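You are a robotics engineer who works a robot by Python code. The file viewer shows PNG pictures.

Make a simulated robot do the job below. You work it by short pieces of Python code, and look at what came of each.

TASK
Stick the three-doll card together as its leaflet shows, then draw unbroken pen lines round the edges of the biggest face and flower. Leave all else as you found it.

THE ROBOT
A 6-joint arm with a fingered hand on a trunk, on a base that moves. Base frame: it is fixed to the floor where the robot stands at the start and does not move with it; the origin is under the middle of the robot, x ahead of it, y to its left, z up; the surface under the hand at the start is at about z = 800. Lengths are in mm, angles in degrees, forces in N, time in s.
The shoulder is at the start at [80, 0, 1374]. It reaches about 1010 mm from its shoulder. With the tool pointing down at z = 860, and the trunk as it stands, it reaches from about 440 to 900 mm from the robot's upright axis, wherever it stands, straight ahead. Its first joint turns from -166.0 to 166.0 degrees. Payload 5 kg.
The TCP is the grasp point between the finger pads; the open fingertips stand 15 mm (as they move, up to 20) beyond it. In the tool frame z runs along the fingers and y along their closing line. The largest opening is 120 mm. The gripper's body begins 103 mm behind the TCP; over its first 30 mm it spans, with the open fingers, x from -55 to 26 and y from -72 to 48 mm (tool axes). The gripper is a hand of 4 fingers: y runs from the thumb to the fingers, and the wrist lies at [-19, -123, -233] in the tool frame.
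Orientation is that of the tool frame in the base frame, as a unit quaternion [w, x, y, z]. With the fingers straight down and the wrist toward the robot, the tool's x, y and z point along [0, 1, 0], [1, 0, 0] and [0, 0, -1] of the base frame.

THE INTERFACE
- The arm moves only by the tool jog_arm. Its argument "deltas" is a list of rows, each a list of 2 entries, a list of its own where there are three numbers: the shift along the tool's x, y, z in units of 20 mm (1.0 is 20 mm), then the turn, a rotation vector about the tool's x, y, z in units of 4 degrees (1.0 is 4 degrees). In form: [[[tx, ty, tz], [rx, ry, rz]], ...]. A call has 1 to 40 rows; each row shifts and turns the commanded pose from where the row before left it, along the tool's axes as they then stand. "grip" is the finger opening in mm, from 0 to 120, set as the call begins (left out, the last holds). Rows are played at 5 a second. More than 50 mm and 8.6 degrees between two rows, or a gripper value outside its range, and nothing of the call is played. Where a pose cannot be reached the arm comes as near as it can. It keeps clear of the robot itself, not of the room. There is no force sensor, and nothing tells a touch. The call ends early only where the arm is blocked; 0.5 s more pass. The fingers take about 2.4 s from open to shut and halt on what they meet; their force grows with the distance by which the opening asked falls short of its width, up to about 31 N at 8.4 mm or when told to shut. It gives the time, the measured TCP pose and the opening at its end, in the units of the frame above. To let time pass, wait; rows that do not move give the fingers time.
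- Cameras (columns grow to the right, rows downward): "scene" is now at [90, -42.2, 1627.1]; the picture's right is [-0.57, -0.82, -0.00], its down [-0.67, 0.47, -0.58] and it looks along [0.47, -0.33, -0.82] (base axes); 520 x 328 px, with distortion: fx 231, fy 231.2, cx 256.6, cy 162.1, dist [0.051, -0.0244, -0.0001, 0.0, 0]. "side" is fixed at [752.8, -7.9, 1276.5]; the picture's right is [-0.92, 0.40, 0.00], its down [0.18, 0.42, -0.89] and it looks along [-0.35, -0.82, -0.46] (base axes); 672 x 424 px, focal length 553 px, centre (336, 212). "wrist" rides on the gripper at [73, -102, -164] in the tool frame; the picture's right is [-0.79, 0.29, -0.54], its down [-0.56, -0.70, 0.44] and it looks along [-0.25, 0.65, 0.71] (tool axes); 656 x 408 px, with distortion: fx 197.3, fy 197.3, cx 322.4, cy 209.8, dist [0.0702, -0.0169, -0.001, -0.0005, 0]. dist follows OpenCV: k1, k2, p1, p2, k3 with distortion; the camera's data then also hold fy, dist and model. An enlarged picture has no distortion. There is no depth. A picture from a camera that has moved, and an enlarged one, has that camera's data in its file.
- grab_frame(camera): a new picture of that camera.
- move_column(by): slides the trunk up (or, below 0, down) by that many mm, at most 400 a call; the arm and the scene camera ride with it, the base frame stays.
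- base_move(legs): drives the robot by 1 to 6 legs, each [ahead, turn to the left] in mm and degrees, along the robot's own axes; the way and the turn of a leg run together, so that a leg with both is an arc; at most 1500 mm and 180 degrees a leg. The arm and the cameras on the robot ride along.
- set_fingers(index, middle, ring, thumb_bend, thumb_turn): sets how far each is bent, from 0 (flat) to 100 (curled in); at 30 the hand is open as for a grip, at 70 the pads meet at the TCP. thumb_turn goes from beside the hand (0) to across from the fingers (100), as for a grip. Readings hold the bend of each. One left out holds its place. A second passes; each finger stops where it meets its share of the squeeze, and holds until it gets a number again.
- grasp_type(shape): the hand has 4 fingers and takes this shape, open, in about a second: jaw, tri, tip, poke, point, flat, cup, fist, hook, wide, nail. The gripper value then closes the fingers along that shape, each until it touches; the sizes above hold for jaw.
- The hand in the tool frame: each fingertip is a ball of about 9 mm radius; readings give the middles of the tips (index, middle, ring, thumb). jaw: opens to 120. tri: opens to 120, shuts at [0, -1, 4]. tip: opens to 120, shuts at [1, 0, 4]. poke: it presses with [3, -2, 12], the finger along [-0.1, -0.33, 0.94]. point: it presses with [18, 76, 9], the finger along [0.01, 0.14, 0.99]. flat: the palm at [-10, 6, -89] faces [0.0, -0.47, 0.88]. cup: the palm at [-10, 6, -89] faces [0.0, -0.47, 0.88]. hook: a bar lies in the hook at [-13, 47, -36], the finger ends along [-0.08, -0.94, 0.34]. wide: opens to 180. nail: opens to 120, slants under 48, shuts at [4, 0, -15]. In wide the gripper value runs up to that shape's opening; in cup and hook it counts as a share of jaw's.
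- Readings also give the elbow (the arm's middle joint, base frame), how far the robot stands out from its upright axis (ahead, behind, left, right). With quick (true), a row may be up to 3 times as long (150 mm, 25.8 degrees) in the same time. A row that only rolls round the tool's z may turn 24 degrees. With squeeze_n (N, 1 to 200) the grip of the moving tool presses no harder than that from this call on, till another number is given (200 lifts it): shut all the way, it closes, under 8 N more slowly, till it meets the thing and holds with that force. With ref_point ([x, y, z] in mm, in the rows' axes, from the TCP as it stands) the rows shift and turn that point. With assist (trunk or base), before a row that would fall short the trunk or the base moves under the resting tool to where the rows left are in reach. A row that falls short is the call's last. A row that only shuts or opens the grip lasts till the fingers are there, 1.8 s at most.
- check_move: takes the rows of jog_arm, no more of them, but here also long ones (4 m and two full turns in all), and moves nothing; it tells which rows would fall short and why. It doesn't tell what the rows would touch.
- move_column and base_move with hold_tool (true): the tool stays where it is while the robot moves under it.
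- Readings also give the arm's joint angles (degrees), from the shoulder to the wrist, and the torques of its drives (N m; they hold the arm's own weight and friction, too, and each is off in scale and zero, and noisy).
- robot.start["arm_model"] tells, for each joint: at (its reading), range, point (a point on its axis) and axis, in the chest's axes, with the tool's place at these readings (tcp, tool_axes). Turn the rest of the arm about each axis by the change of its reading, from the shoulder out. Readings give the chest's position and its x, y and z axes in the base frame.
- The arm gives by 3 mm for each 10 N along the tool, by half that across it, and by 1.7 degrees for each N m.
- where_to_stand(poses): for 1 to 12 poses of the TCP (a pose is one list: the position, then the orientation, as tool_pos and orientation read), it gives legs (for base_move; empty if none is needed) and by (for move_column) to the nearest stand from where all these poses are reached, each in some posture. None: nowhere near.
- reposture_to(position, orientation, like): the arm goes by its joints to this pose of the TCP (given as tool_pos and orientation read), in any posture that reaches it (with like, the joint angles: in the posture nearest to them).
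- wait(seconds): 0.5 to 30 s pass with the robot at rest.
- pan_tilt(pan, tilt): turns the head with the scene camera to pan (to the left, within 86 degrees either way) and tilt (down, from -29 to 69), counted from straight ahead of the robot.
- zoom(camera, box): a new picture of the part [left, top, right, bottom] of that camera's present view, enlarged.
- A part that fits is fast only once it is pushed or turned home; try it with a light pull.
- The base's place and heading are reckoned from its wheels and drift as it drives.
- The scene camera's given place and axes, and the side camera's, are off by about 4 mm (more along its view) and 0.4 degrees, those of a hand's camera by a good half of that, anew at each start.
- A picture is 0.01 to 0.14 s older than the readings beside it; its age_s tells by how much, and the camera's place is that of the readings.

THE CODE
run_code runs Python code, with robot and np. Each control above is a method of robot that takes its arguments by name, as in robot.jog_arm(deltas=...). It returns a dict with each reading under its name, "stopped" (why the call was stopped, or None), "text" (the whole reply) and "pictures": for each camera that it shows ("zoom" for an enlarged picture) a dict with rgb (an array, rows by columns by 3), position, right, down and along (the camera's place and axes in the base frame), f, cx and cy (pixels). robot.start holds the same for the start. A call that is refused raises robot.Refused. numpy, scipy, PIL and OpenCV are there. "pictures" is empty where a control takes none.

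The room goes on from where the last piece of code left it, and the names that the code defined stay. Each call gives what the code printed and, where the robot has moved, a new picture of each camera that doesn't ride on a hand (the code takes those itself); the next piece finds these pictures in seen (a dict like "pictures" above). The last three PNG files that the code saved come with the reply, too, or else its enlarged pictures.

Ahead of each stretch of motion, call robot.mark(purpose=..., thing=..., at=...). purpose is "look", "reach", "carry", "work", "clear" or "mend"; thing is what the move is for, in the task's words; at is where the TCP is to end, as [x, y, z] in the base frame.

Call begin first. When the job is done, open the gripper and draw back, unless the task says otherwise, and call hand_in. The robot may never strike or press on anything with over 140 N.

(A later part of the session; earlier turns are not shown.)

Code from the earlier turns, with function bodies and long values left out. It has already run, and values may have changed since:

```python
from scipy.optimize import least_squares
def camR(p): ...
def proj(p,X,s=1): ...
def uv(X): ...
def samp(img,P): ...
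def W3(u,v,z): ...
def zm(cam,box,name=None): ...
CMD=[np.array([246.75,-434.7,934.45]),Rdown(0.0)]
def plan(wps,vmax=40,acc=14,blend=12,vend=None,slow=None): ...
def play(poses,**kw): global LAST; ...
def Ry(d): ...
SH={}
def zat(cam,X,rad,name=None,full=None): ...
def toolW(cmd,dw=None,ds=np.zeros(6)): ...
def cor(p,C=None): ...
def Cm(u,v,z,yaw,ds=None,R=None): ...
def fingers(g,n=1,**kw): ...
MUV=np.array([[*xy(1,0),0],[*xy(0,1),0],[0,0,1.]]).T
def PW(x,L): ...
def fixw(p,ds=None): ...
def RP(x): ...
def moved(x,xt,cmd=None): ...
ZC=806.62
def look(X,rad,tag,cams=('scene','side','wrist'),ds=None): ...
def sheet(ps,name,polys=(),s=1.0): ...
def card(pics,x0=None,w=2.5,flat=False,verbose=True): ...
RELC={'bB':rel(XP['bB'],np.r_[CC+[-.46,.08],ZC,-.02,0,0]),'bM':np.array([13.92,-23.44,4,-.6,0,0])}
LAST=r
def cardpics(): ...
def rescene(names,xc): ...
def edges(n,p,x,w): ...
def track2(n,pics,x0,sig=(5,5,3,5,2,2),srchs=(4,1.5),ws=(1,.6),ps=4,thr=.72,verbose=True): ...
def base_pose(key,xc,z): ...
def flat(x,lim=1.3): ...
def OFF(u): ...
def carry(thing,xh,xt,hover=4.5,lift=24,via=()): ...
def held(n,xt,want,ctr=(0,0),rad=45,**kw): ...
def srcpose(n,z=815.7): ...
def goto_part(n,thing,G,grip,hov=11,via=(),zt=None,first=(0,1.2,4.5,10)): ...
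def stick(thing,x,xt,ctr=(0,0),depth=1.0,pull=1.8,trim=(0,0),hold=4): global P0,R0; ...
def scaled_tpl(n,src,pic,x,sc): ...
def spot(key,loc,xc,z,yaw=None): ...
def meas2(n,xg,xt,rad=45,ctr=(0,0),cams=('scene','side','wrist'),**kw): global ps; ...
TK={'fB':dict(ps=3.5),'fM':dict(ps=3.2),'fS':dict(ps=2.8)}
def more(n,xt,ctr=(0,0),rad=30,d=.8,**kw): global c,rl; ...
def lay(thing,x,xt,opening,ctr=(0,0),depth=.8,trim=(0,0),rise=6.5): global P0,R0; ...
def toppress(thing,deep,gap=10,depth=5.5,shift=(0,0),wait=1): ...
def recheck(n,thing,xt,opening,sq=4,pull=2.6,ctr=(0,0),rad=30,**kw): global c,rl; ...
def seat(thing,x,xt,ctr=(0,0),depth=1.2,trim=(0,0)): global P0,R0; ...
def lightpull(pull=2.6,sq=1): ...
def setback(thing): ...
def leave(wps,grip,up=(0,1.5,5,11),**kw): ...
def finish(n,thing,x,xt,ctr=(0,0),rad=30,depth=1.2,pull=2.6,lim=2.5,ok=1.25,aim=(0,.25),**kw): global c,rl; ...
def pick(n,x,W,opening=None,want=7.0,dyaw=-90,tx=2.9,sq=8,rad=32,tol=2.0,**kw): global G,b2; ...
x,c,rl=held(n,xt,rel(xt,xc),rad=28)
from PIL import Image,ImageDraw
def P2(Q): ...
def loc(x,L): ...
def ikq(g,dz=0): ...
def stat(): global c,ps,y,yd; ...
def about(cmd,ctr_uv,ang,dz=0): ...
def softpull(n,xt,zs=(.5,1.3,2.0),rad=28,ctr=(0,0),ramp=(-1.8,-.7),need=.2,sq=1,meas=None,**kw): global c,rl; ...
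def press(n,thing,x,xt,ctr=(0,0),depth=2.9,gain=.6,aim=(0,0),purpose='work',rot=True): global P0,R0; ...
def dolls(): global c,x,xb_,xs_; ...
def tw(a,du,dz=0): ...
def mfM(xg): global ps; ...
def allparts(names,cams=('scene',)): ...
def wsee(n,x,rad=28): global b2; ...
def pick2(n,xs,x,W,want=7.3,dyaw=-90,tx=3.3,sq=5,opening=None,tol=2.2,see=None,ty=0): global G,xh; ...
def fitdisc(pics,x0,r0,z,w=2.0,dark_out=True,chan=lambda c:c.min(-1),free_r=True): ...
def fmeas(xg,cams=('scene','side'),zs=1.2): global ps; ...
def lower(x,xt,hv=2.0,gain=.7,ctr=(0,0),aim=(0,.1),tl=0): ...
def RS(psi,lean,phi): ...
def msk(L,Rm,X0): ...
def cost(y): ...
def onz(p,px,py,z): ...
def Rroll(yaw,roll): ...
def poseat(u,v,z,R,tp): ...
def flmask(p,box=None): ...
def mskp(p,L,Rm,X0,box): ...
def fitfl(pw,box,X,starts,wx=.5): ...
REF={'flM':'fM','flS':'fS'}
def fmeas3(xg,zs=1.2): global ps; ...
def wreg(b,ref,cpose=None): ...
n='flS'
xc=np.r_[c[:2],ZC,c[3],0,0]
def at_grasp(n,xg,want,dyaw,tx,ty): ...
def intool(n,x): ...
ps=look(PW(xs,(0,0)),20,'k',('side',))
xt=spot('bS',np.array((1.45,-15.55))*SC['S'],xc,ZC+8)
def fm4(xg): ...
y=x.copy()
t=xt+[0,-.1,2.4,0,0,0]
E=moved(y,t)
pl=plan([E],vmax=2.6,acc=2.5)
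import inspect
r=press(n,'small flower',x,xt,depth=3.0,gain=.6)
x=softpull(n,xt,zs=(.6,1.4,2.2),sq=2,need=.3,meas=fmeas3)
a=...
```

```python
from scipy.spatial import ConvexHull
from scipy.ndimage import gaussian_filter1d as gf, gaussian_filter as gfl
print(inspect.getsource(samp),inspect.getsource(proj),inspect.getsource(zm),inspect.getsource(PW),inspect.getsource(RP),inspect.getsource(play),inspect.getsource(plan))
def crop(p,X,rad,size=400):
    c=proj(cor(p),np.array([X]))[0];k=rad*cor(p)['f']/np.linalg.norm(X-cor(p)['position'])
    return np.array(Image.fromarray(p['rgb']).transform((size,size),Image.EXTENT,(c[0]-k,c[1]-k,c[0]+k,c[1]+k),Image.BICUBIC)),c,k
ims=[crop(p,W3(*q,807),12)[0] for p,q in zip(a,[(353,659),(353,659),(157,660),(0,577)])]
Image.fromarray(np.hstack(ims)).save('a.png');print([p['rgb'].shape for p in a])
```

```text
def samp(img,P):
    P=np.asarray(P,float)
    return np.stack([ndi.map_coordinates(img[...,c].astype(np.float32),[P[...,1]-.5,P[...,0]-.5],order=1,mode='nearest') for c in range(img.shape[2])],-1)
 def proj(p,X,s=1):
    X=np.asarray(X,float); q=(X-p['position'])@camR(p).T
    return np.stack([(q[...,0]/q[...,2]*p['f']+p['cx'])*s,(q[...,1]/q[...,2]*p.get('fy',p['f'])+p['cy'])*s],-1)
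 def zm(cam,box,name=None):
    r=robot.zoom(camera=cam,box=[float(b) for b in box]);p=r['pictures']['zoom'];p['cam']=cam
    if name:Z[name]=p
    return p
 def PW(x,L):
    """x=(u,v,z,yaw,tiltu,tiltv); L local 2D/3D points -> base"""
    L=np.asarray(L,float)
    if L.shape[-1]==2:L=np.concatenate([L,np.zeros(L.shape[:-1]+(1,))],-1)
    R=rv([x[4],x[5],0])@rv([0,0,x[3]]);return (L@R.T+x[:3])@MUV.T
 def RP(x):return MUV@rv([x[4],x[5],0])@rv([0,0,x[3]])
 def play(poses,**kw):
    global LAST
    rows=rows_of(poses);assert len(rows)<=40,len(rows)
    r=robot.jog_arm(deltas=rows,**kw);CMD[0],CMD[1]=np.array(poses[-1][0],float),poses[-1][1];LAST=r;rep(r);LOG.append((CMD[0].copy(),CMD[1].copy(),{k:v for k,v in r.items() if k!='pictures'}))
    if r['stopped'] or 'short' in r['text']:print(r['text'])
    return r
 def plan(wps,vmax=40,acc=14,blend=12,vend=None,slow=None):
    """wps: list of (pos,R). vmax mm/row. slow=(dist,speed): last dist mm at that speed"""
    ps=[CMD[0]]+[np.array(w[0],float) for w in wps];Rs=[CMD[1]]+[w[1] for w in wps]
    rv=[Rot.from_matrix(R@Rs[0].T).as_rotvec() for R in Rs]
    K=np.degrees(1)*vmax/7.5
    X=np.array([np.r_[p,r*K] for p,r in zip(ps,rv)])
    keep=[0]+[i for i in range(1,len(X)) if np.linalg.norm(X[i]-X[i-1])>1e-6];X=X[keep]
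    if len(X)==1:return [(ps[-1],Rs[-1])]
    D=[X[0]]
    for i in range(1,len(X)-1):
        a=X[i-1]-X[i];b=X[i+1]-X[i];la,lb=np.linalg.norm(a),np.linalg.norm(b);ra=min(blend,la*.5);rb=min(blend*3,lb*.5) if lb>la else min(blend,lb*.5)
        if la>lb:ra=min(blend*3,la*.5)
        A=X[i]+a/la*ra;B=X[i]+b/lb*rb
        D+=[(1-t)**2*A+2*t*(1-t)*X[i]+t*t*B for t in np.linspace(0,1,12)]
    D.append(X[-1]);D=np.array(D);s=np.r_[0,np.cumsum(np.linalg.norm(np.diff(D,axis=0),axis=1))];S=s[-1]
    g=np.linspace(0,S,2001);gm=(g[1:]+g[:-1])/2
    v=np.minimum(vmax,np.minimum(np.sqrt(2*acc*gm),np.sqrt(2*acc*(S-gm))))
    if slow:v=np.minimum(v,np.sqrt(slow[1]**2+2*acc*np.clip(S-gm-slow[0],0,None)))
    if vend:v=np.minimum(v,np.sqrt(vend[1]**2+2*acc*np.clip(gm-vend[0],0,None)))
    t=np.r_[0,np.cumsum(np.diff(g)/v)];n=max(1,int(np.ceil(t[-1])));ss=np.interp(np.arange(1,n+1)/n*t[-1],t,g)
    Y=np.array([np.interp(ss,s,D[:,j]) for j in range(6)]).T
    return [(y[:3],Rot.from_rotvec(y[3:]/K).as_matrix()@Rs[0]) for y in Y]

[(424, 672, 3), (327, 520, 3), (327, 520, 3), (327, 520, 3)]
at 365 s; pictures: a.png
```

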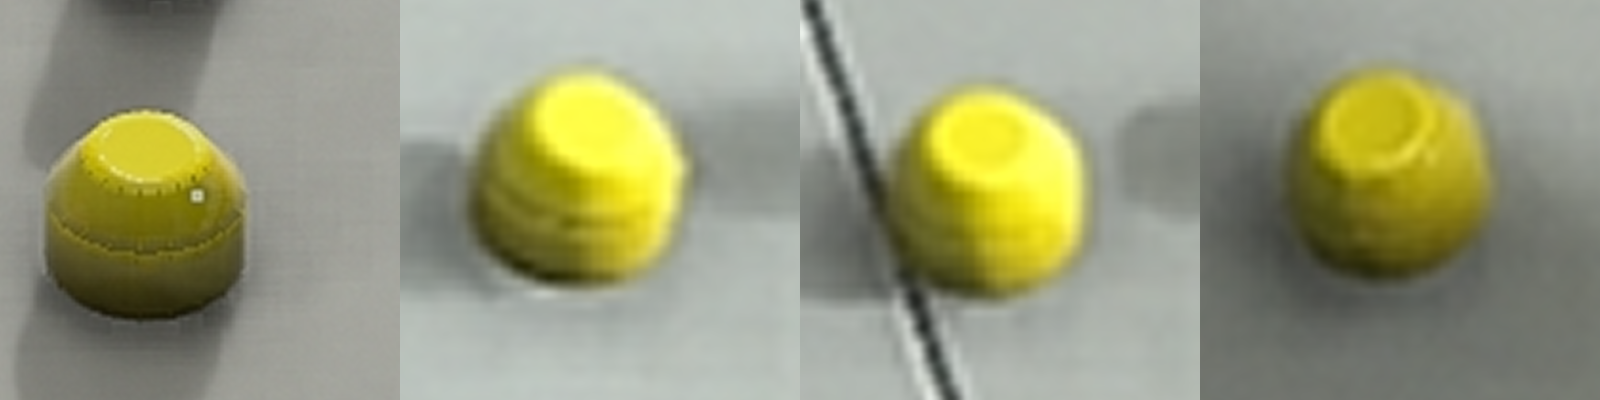

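```python
GPR=[6.0,4.6,5.3,7.0,3.0,9.5]
def gem3d(x,pr=None):
    pr=GPR if pr is None else pr;an=np.linspace(0,2*np.pi,48,endpoint=False)
    L=np.concatenate([np.c_[r*np.cos(an),r*np.sin(an),np.full(48,z)] for r,z in((pr[0],0),(pr[0],pr[1]),(pr[2],pr[3]),(pr[4],pr[5]))])
    return PW([x[0],x[1],x[2],0,*(x[4:6] if len(x)>4 else (0,0))],L)
def hull2(p,x,pr=None):
    q=proj(cor(p),gem3d(x,pr));return q[ConvexHull(q).vertices]
def resamp(H,n=80):
    H=np.r_[H,H[:1]];s=np.r_[0,np.cumsum(np.linalg.norm(np.diff(H,axis=0),axis=1))];t=np.linspace(0,s[-1],n,endpoint=False)
    Q=np.c_[np.interp(t,s,H[:,0]),np.interp(t,s,H[:,1])];T=np.roll(Q,-1,0)-np.roll(Q,1,0);T/=np.linalg.norm(T,axis=1)[:,None];N=np.c_[T[:,1],-T[:,0]]
    if np.mean(np.sum(N*(Q-Q.mean(0)),1))<0:N=-N
    return Q,N
def yel(c):
    R,G,B=c[...,0],c[...,1],c[...,2];return np.clip((np.minimum(G,R*1.05)-B-1.2*np.clip(R-G-.12*R,0,None))/(G+25),0,1)*100
def gemedges(p,x,w,pr=None):
    c=cor(p);k=c['f']/np.linalg.norm(MUV@np.array(x[:3])-c['position']);Q,N=resamp(hull2(p,x,pr));ts=np.arange(-w-.5,w+.51,.08)
    g=yel(samp(p['rgb'],Q[:,None]+ts[None,:,None]*k*N[:,None]));dg=-gf(g,3,axis=1,order=1);dg[:,:5]=0;dg[:,-5:]=0;j=dg.argmax(1);m=dg.max(1)
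    ok=(m>.4*np.percentile(m,75))&(m>.8)&(j>5)&(j<len(ts)-6);return (Q+ts[j][:,None]*k*N)[ok],k
def sdist(H,P):
    e=ConvexHull(H).equations;return (P@e[:,:2].T+e[:,2]).max(1)
def gemfit(pics,x0,zs=.02,ws=(3,1.5,.8),freep=False,verbose=True):
    x=np.array(x0[:3],float);x0=x.copy();pr=np.array(GPR,float)
    for w in ws:
        E=[(p,*gemedges(p,x,w,pr)) for p in pics]
        def f(y):
            q=y[3:] if freep else pr
            r=[(y[:3]-x0)/np.array([8,8,zs])*.3]+([(y[3:]-GPR)*.15] if freep else [])
            for p,P,k in E:
                if len(P):r.append(sdist(hull2(p,y[:3],q),P)/k)
            return np.concatenate(r)
        s=least_squares(f,np.r_[x,pr] if freep else x,loss='soft_l1',f_scale=.3,diff_step=None,x_scale=1.);s=least_squares(f,s.x,loss='cauchy',f_scale=.2);x=s.x[:3]
        if freep:pr=s.x[3:]
    if verbose:print('gem',x,'n',[len(e[1]) for e in E],'res',np.median(np.abs(s.fun[3:])).round(2),pr if freep else '')
    return (x,pr) if freep else np.r_[x,0,0,0]
def gemshow(pics,xs,name='a.png',rad=14,extra=()):
    ims=[]
    for p,x in zip(pics,xs):
        im,c,k=crop(p,MUV@np.array(x[:3])+[0,0,4],rad);im=Image.fromarray(im);d=ImageDraw.Draw(im)
        for q,col in [(hull2(p,x),'red')]+[(proj(cor(p),P),cl) for P,cl in extra]:
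            q=(np.r_[q,q[:1]]-c+k)*200/k;d.line([tuple(t) for t in q],fill=col)
        ims.append(np.array(im))
    Image.fromarray(np.hstack(ims)).save(name)
g3,pr=gemfit(a[:1],[353,659,802.4],freep=True);GPR=list(pr)
g3=gemfit(a[:2],g3,zs=2);g3s=gemfit(a[1:2],g3)
g2=gemfit(a[2:3],[157,660,802.4]);g1=gemfit(a[3:4],[0,577,802.4])
gemshow(a,[g3,g3,g2,g1])
print({k:v for k,v in LAST.items() if 'tip' in k or 'bend' in k})
k=520/660
for nm,(px,py) in dict(A=(951-660,750-416-3),B=(1210-660,668-416-2),C=(901-660,489-416)).items():print(nm,onz(a[3],px*k,py*k,811.8))
for nm,(px,py) in dict(D=(199,623-416),E=(157,484-416)).items():print(nm,onz(a[2],px*k,py*k,811.8))
```

```text
gem [353.71 662.15 802.4 ] n [80] res 0.06 [5.73 3.63 3.75 7.76 2.49 8.76]
gem [353.36 662.15 802.61] n [80, 80] res 0.1 
gem [353.26 662.07 802.61] n [80] res 0.1 
gem [157.03 662.34 802.4 ] n [78] res 0.13 
gem [ -0.49 580.58 802.4 ] n [80] res 0.09 
{'bend': [75.0, 96.0, 98.0, 48.0, 100.0], 'fingertips': [[5.7, 11.1, -14.8], [-11.3, -4.2, -61.2], [-32.9, -6.6, -71.6], [3.0, -15.6, -16.0]]}
A [-27.07 513.08]
B [ 92.77 523.47]
C [-27.16 661.98]
D [ 92.55 672.87]
E [ 92.4  773.19]
at 365 s; pictures: a.png
```

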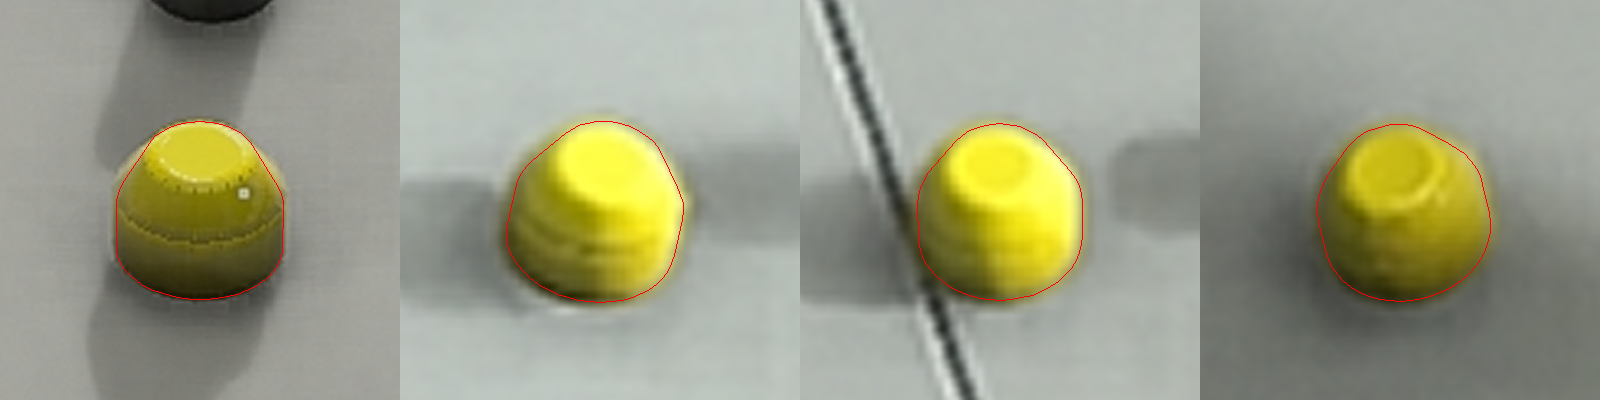

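```python
GPR=[5.9,4.0,4.7,6.7,2.7,8.9]
g3=gemfit(a[:2],g3,zs=1);g2=gemfit(a[2:3],g2);g1=gemfit(a[3:4],g1)
def gempose(g,yaw,hb=3.4,tx=4.0,ty=-1.2,z0=802.5):
    R=Ry(yaw);X=W3(g[0],g[1],z0)-R@np.array([tx,ty,0]);u,v=uv(X);return Cm(u,v,z0-hb,0,R=R)
for g,yw in((g3,-45),(g2,-45),(g1,-45),(g1,-20),(g1,5)):
    print(yw,ikq(gempose(g,yw),0),ikq(gempose(g,yw),30))
for nm in('flS','flM','flB'):
    t=base_pose(nm,xc,ZC+8);print(nm,t,[ikq(gempose(t,yw,z0=ZC+8),0) for yw in(-45,)])
n='gem';G=gempose(g3,-45)
r=goto_part(n,'gem',G,15,hov=11,first=(-.8,-.8,0,4,10))
b=fixw(zat('wrist',W3(g3[0],g3[1],806),24));y=gemfit([b],g3);print(y-g3)
ps=look(W3(g3[0],g3[1],812),30,'h',('scene','side'));sheet(ps+[b],'a.png',[],1);gemshow([b],[y],'b.png')
```

```text
gem [353.45 662.15 802.6 ] n [80, 80] res 0.15 
gem [157.01 662.38 802.4 ] n [78] res 0.1 
gem [ -0.47 580.6  802.4 ] n [80] res 0.21 
-45 (array([ 52.,  33.,   0.,  84.,  -7., -80.,  11.]), np.float64(0.0)) (array([ 52.,  34.,   0.,  86.,  -7., -84.,  10.]), np.float64(0.0))
-45 (array([ 33.,  22.,   0., 101., -18., -90.,  26.]), np.float64(0.0)) (array([ 33.,  24.,   0., 103., -19., -95.,  24.]), np.float64(0.0))
-45 (array([  13.,   11.,    0.,  118.,  -29., -102.,   38.]), np.float64(0.0)) (array([  13.,   13.,    0.,  121.,  -29., -106.,   35.]), np.float64(0.0))
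-20 (array([ 20.,   8.,   0., 122., -11., -94.,  14.]), np.float64(0.0)) (array([ 20.,  11.,   0., 125., -11., -99.,  13.]), np.float64(0.0))
5 (array([ 28.,   9.,   0., 121.,   8., -93., -11.]), np.float64(0.0)) (array([ 28.,  12.,   0., 123.,   8., -99., -10.]), np.float64(0.0))
flS [422.13 484.35 814.62  -0.1    0.     0.  ] [(array([ 71.,  22.,   0., 104.,   4., -89.,  -5.]), np.float64(0.0))]
flM [349.2  490.36 814.62   0.25   0.     0.  ] [(array([ 64.,  16.,   0., 113.,  -0., -92.,   0.]), np.float64(0.0))]
flB [261.78 499.4  814.62  -0.06   0.     0.  ] [(array([ 54.,  10.,   0., 122.,  -6., -95.,   8.]), np.float64(0.0))]
t 369.7 stop None uvz [358.09 660.58] 810.1 yaw -44.57 err uvz [-0.01  1.28] -1.49 rot [0.26 0.37 0.3 ] gap 14.9 tips [4.1, 17.1, -13.7] [2.9, -18.0, -16.0] chest 1240.6 j6 -81.2
gem [353.01 661.7  802.6 ] n [46] res 0.13 
[-0.44 -0.45 -0.    0.    0.    0.  ]
at 370 s; pictures: scene, side, a.png, b.png
```

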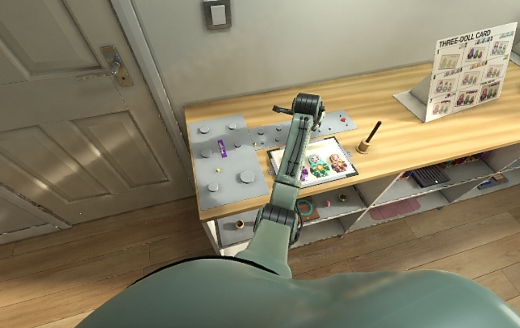

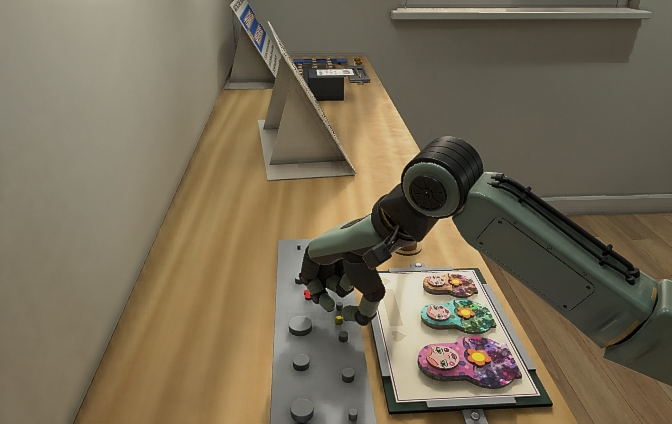

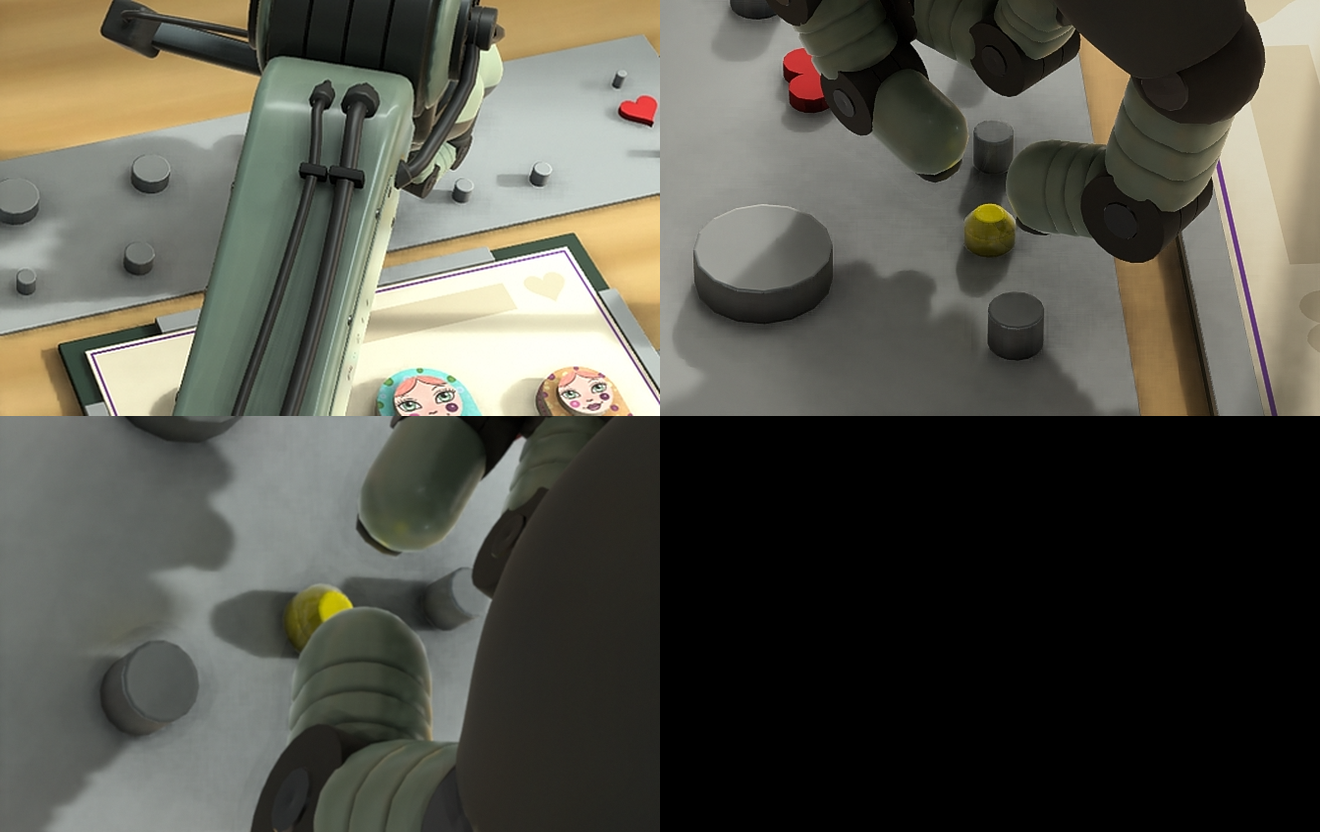

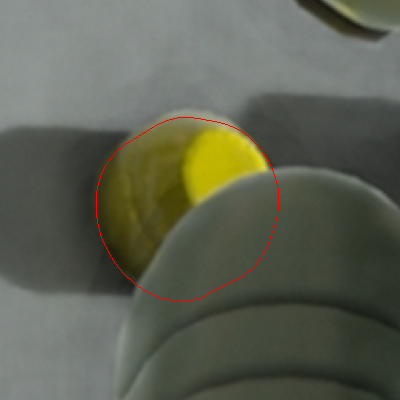

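```python
xg=g3.copy();xg[:2]+=.6*(y[:2]-g3[:2]);G=gempose(xg,-45,hb=3.6)
r=play(plan([(G[0]+[0,0,4],G[1]),G],vmax=5,acc=3,blend=2));print(r['joint torques'])
def gsee(g,zs=.02,ws=(2.5,1.5,.8)):
    global b
    b=fixw(zat('wrist',W3(g[0],g[1],g[2]+4),22));y=gemfit([b],g,zs=zs,ws=ws);T=toolW(CMD);print('  in tool',T[1].T@(MUV@y[:3]-T[0]));return y
y=gsee(y);s=zat('side',W3(g3[0],g3[1],810),16);sheet([s,b],'a.png',[],1)
```

```text
t 370.8 stop None uvz [357.27 660.82] 797.9 yaw -44.57 err uvz [-0.57  1.79] -2.49 rot [0.28 0.26 0.3 ] gap 14.9 tips [4.1, 17.1, -13.7] [2.9, -18.0, -16.0] chest 1240.6 j6 -79.7
[0.41, 32.57, -0.49, 10.57, -0.16, 0.84, 0.09]
gem [353.   661.52 802.6 ] n [51] res 0.18 
  in tool [ 3.88 -1.58 -3.7 ]
at 371 s; pictures: scene, side, a.png
```

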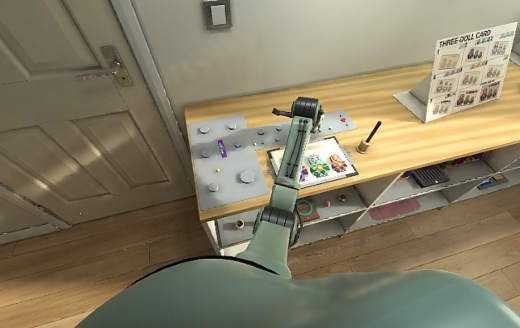

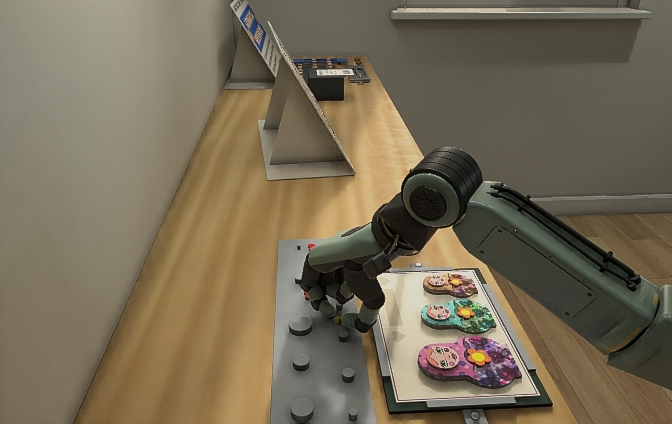

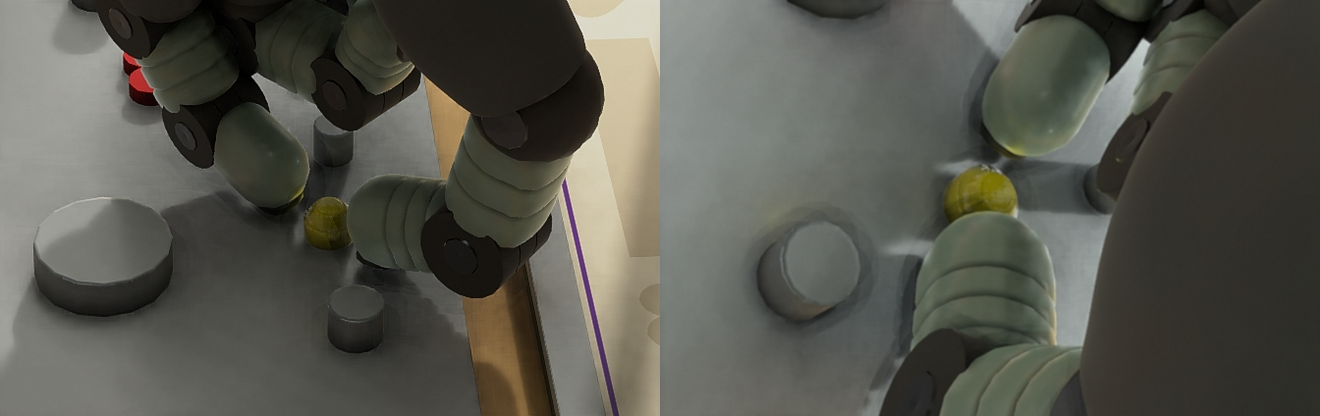

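```python
r=fingers(0,squeeze_n=5);print(r['joint torques'])
y=gsee(y);s=zat('side',W3(g3[0],g3[1],810),16);sheet([s,b],'a.png',[],1);gemshow([s,b],[y,y],'b.png')
```

```text
t 372.1 stop None uvz [357.71 661.08] 798.4 yaw -44.57 err uvz [-0.13  2.05] -1.99 rot [0.28 0.26 0.3 ] gap 4.1 tips [4.6, 11.6, -13.9] [2.8, -14.0, -15.1] chest 1240.6 j6 -79.7
[-0.14, 30.87, -0.11, 10.49, 0.0, 0.25, -0.07]
gem [352.44 660.92 802.6 ] n [35] res 0.16 
  in tool [ 3.85 -2.4  -3.7 ]
at 372 s; pictures: scene, side, a.png, b.png
```

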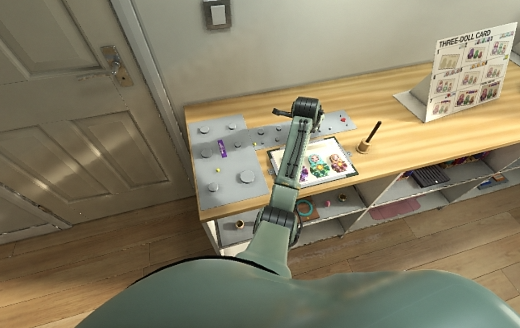

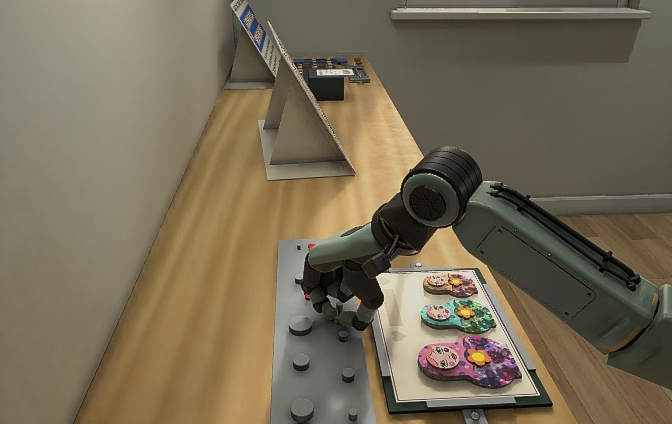

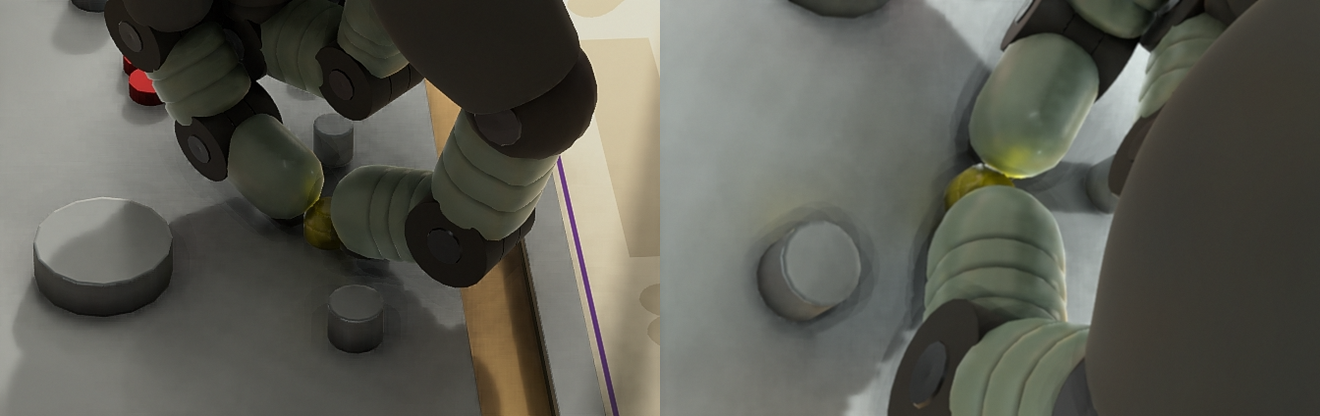

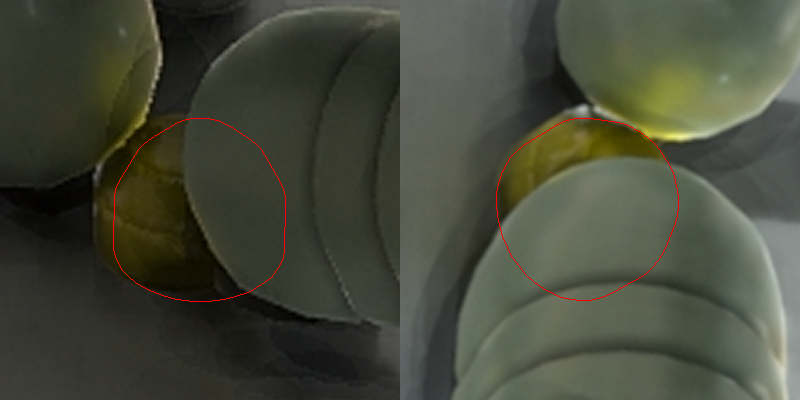

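```python
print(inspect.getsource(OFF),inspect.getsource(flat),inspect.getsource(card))
ys=gemfit([s],g3,ws=(1.5,.8));print(ys-g3)
xh=np.r_[.5*(ys[:2]+g3[:2]),802.5,0,0,0]
c=card(cardpics());xc=np.r_[c[:2],ZC,c[3],0,0]
xt=base_pose('flS',xc,ZC+8);xt[3]=0;print(xt)
r=carry('gem',xh,xt,hover=4.5,lift=30)
ps=look(PW(xt,(0,0))+[0,0,6],16,'h');sheet(ps,'a.png',[],1)
```

```text
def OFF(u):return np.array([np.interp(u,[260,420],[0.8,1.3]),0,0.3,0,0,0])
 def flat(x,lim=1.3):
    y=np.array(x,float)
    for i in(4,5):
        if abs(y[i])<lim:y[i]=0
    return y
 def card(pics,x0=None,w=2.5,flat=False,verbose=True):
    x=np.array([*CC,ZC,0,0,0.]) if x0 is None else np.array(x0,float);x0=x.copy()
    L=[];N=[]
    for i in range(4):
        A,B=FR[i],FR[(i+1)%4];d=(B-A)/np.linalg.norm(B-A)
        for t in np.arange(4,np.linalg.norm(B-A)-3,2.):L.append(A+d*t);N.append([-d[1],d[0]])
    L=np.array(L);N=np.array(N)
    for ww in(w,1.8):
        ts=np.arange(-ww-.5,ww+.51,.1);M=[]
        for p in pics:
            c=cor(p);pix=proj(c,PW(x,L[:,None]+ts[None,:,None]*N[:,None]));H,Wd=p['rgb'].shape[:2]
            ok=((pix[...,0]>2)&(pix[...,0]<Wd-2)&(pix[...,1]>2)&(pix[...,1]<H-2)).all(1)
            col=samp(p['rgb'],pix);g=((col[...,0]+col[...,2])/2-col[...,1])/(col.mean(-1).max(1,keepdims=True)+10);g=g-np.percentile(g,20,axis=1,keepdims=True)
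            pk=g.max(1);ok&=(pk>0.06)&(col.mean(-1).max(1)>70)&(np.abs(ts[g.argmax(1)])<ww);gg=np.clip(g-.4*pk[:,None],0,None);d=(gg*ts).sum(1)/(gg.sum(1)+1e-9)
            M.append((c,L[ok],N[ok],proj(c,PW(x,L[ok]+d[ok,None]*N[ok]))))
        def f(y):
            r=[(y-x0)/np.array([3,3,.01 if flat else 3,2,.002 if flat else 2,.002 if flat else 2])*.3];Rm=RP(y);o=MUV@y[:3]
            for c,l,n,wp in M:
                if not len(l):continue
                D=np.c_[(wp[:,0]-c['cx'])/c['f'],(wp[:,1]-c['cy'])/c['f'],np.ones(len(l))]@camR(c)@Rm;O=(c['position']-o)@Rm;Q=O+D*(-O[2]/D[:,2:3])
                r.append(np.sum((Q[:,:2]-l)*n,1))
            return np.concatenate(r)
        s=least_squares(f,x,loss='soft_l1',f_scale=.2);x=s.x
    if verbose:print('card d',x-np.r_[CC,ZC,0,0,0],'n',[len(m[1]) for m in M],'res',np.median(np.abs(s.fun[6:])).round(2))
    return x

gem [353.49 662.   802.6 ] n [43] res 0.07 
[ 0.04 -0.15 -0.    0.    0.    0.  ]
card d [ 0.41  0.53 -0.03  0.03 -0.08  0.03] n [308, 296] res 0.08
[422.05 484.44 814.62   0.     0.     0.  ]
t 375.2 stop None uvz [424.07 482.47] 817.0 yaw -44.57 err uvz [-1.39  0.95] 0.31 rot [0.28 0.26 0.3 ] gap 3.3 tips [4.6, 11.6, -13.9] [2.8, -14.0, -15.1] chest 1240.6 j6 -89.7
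at 375 s; pictures: scene, side, a.png
```

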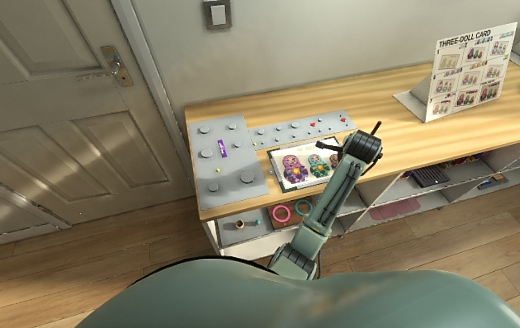

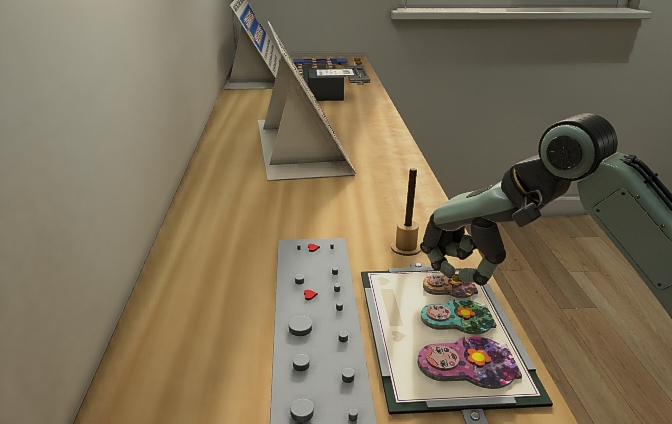

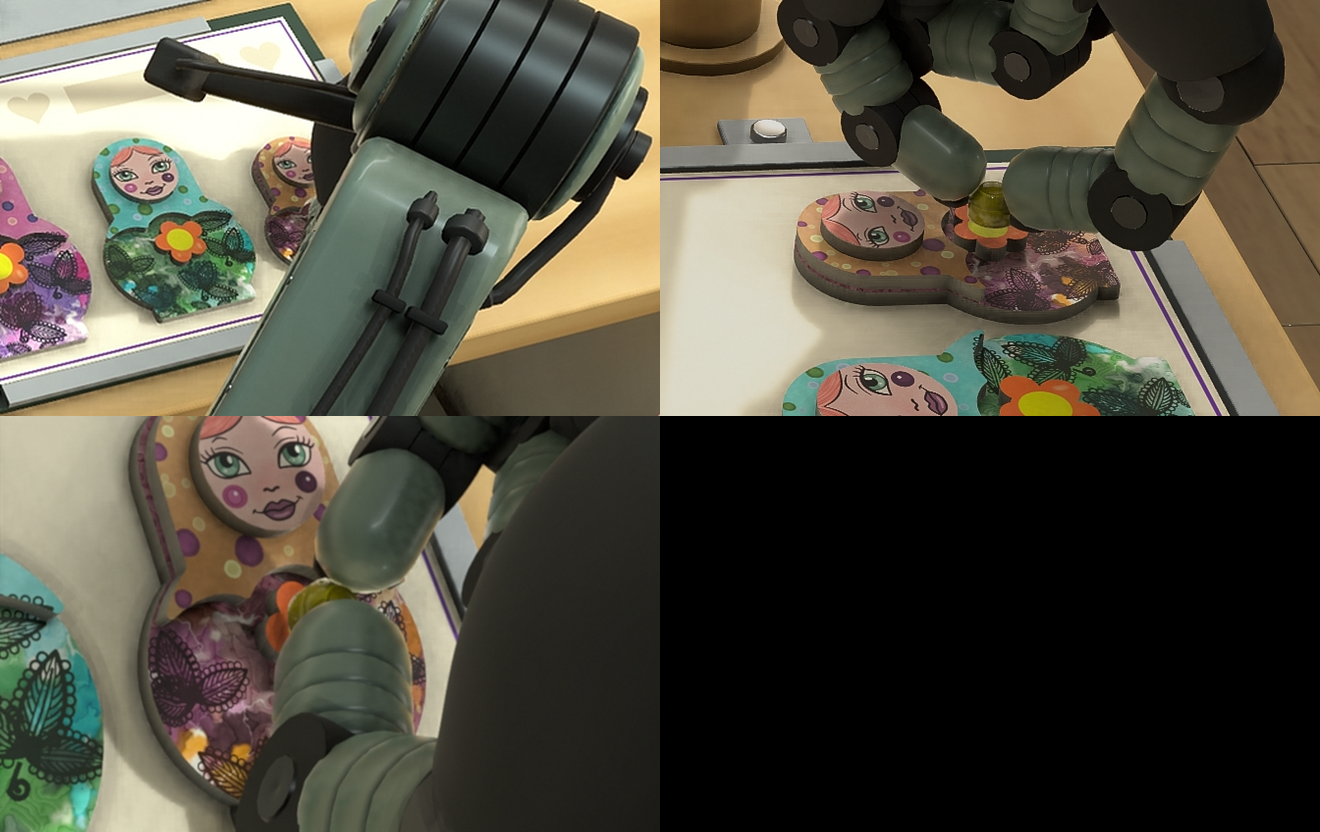

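```python
print(REF,TK.keys())
b=zat('wrist',PW(xt,(0,10)),34);d=wreg(b,'fS');print(d)
d2=wreg(b,'scS');print(d2)
y=gemfit([ps[1],b],xt+[0,0,4.5,0,0,0],zs=2,ws=(2.5,1.5,.8));print(y-xt)
an=np.linspace(0,2*np.pi,40);circ=lambda x,r:PW(x,r*np.c_[np.cos(an),np.sin(an)])
gemshow([ps[1],b],[y,y],'b.png',rad=16,extra=[(PW(xt,SH['flS']),'cyan'),(circ(xt,6),'blue')])
T=toolW(CMD);print('hand says',uv(T[0]+T[1]@[3.85,-1.4,-3.7])-xt[:2])
```

```text
{'flM': 'fM', 'flS': 'fS'} dict_keys(['fB', 'fM', 'fS', 'flB', 'flM', 'flS'])
[-0.93 -1.18 -0.  ]
[-1.15 -1.28 -0.  ]
gem [422.84 484.89 815.49] n [47, 39] res 0.18 
[0.78 0.45 0.87 0.   0.   0.  ]
hand says [-1.62 -0.44]
at 375 s; pictures: b.png
```

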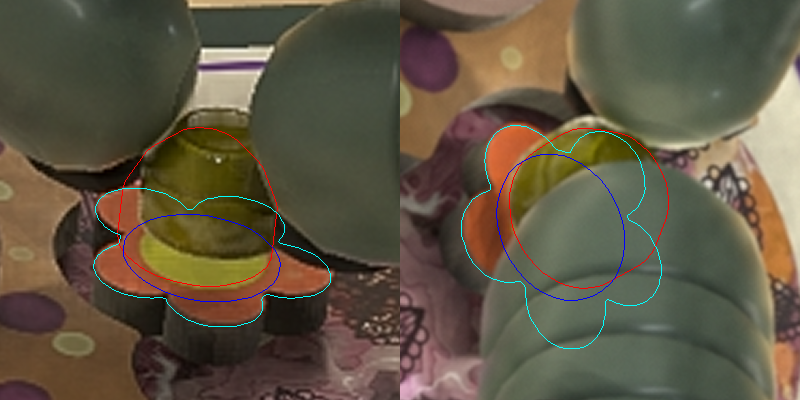

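```python
def occl(p,pix,mg=1.0):
    c=cor(p);T=toolW(CMD);tp=np.array(LAST['fingertips'])[3];A=T[0]+T[1]@tp;B=T[0]+T[1]@(tp+[-3,-30,-4])
    D=np.c_[(pix[:,0]-c['cx'])/c['f'],(pix[:,1]-c['cy'])/c['f'],np.ones(len(pix))]@camR(c);D/=np.linalg.norm(D,axis=1)[:,None]
    dd=np.min([np.linalg.norm(np.cross(D,A+(B-A)*t-c['position']),axis=1) for t in np.linspace(0,1,8)],0);return dd<10.2+mg
HELD=[False]
def gemedges(p,x,w,pr=None):
    c=cor(p);k=c['f']/np.linalg.norm(MUV@np.array(x[:3])-c['position']);Q,N=resamp(hull2(p,x,pr));ts=np.arange(-w-.5,w+.51,.08)
    col=samp(p['rgb'],Q[:,None]+ts[None,:,None]*k*N[:,None]);g=yel(col);dg=-gf(g,3,axis=1,order=1)
    if HELD[0]:
        dg=np.linalg.norm(gf(col,2.5,axis=1,order=1),axis=-1)/(gf(col.mean(-1),6,axis=1)+20)*60;dg*=np.roll(gf(g,3,axis=1),9,axis=1)>22
    dg[:,:5]=0;dg[:,-5:]=0;j=dg.argmax(1);m=dg.max(1)
    ok=(m>.3*np.percentile(m,75))&(m>.6)&(j>5)&(j<len(ts)-6);P=Q+ts[j][:,None]*k*N
    if HELD[0]:ok&=~occl(p,P)&~occl(p,Q)
    p['ep']=P[ok];return P[ok],k
def gemshow(pics,xs,name='a.png',rad=14,extra=(),S=600):
    ims=[]
    for p,x in zip(pics,xs):
        im,c,k=crop(p,MUV@np.array(x[:3])+[0,0,4],rad,S);im=Image.fromarray(np.clip(255*(im/255)**.75,0,255).astype(np.uint8));d=ImageDraw.Draw(im)
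        for q,col in [(hull2(p,x),'red')]+[(proj(cor(p),P),cl) for P,cl in extra]:
            q=(np.r_[q,q[:1]]-c+k)*S/2/k;d.line([tuple(t) for t in q],fill=col)
        for q in (p.get('ep',np.zeros((0,2)))-c+k)*S/2/k:d.ellipse([*(q-1.5),*(q+1.5)],fill='white')
        ims.append(np.array(im))
    Image.fromarray(np.hstack(ims)).save(name)
HELD[0]=True
s=zat('side',PW(xt,(0,0))+[0,0,6],16)
y=gemfit([s,b],xt+[0,-.5,3.5,0,0,0],zs=2,ws=(1.5,1,.6));print(y-xt)
gemshow([s,b],[y,y],'b.png',rad=16,extra=[(circ(xt,5.3),'blue')])
```

```text
gem [420.09 484.17 819.55] n [50, 25] res 0.16 
[-1.96 -0.28  4.93  0.    0.    0.  ]
at 375 s; pictures: b.png
```

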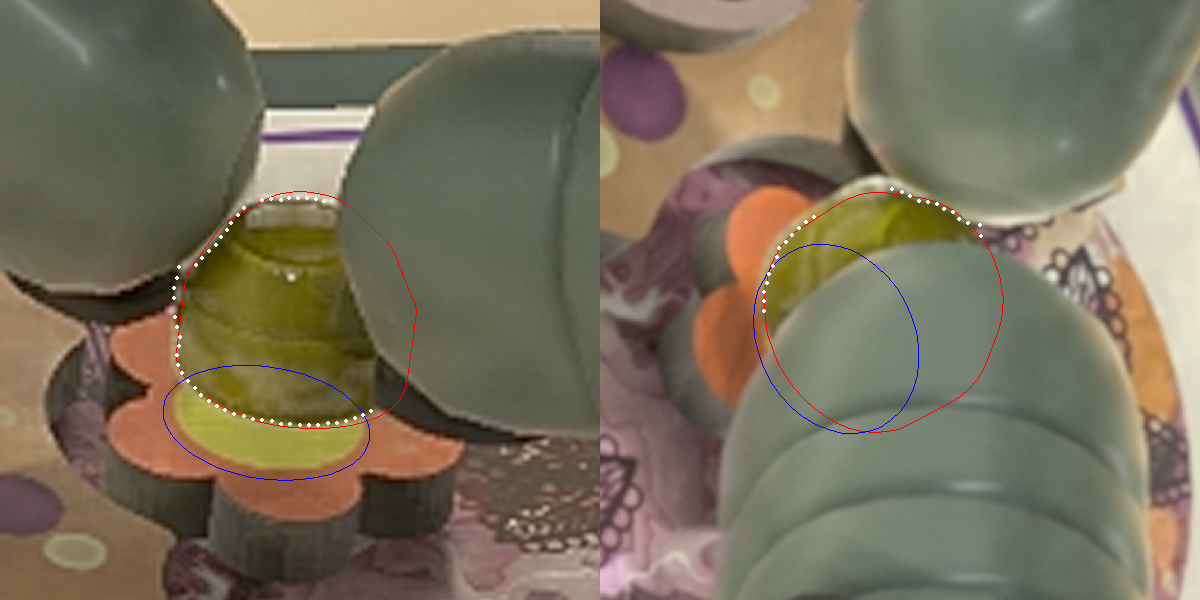

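```python
def gmeas(xg,ref=None,cams=('side',),zs=1.2,show=True):
    global ps,b
    HELD[0]=True;ps=[zat(c,MUV@xg[:3]+[0,0,4],16) for c in cams]
    b=zat('wrist',PW(xt,(0,10)),34);d=wreg(b,ref or GREF);ps.append(b)
    y=gemfit(ps,xg,zs=zs,ws=(1.5,1,.6));T=toolW(CMD);print('  off',(y-xt)[:3],'wrist shift',d,'hand says',(MUV.T@(T[0]+T[1]@GT)-xt[:3]))
    if show:gemshow(ps,[y]*len(ps),'b.png',rad=16,extra=[(circ(xt,5),'blue')],S=500)
    return y
GREF='fS';GT=np.array([3.85,-1.4,-3.7])
x=y.copy();x[0]+=.2
r=lower(x,xt,hv=1.8,gain=.85,aim=(0,0))
x=gmeas(xt+[0,0,1.8,0,0,0])
```

```text
t 376.1 stop None uvz [427.41 483.22] 813.9 yaw -44.57 err uvz [0.44 1.45] 0.34 rot [0.28 0.26 0.3 ] gap 3.3 tips [4.6, 11.6, -13.9] [2.8, -14.0, -15.1] chest 1240.6 j6 -89.1
gem [421.73 484.56 815.9 ] n [52, 34] res 0.14 
  off [-0.32  0.11  1.28] wrist shift [-1.04 -0.7  -0.  ] hand says [-0.12 -0.21  1.17]
at 376 s; pictures: scene, side, b.png
```

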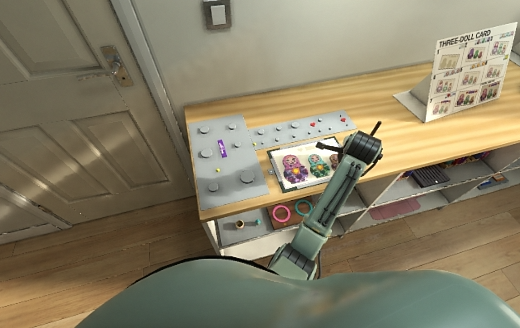

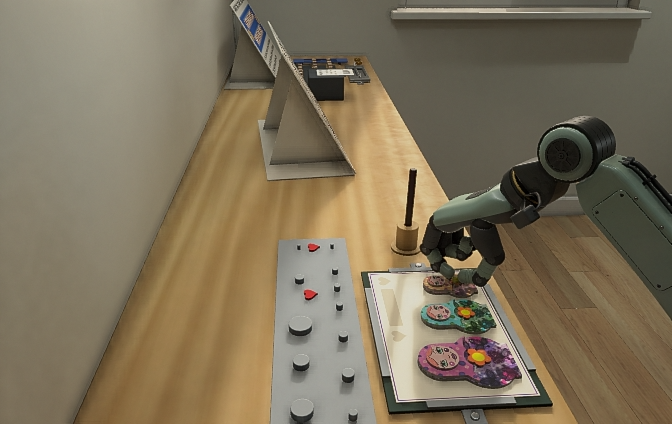

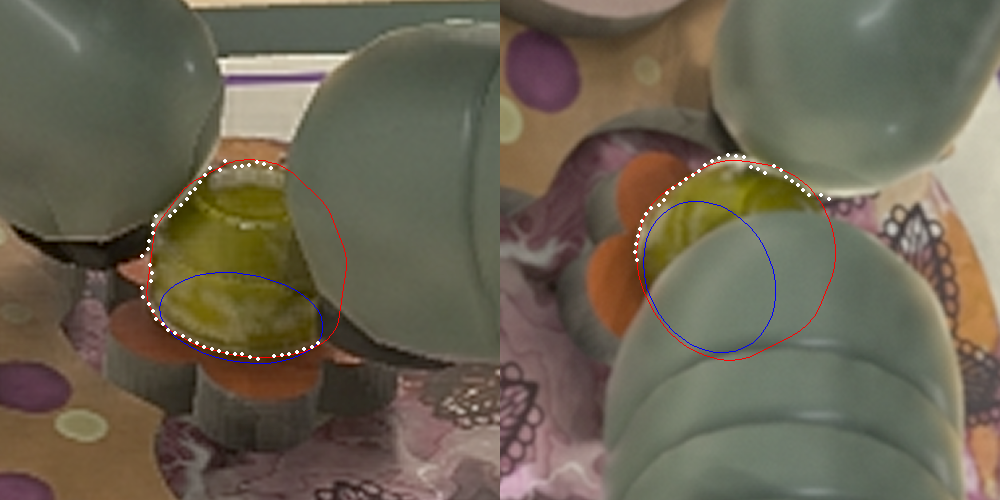

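```python
x[2]+=.2;r=press('gem','gem',x,xt,depth=3.0,gain=.5)
x=gmeas(xt+[0,0,.1,0,0,0],show=True);import shutil;shutil.copy('b.png','a.png')
x=softpull('gem',xt,zs=(.6,1.4,2.2),sq=2,need=.3,meas=gmeas)
```

```text
t 377.9 stop None uvz [428.87 482.99] 810.7 yaw -44.46 err uvz [1.74 1.28] 1.61 rot [0.08 0.1  0.41] gap 4.8 tips [5.5, 11.0, -15.0] [2.8, -14.0, -17.2] chest 1240.6 j6 -88.6
[0.33, 22.62, -0.01, 8.07, 0.38, 0.42, -0.02]
gem [421.24 484.67 815.19] n [49, 34] res 0.22 
  off [-0.81  0.22  0.57] wrist shift [-3.25 -1.66 -0.  ] hand says [ 0.03 -0.27 -3.3 ]
t 379.1 stop None uvz [426.79 482.58] 812.8 yaw -44.46 err uvz [-0.34  0.87] 0.11 rot [0.17 0.24 0.41] gap 3.7 tips [5.1, 10.1, -13.8] [3.1, -14.1, -16.6] chest 1240.6 j6 -89.0
gem [421.42 484.55 815.13] n [53, 34] res 0.18 
  off [-0.63  0.11  0.51] wrist shift [-1.13 -0.85 -0.  ] hand says [ 0.04 -0.26  0.3 ]
card d [-0.15  0.52  0.13 -0.02 -0.12 -0.02] n [327, 305] res 0.08
   on card [ 88.7  -42.14   8.25   0.02   0.12   0.02] card lift here 0.25 part lift 0.51
t 379.6 stop None uvz [427.08 483.85] 812.6 yaw -44.46 err uvz [-0.05  2.14] -0.89 rot [0.17 0.24 0.41] gap 3.7 tips [5.1, 10.1, -13.8] [3.1, -14.1, -16.6] chest 1240.6 j6 -89.1
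gem [421.43 484.63 815.75] n [54, 34] res 0.18 
  off [-0.63  0.18  1.13] wrist shift [-0.95 -0.78 -0.  ] hand says [ 0.04 -0.26  1.09]
card d [-0.43  0.54  0.65 -0.01 -0.36 -0.07] n [326, 302] res 0.06
   on card [ 88.98 -42.14   8.1    0.01   0.36   0.07] card lift here 1.02 part lift 1.13
at 380 s; pictures: scene, side, a.png, b.png
```

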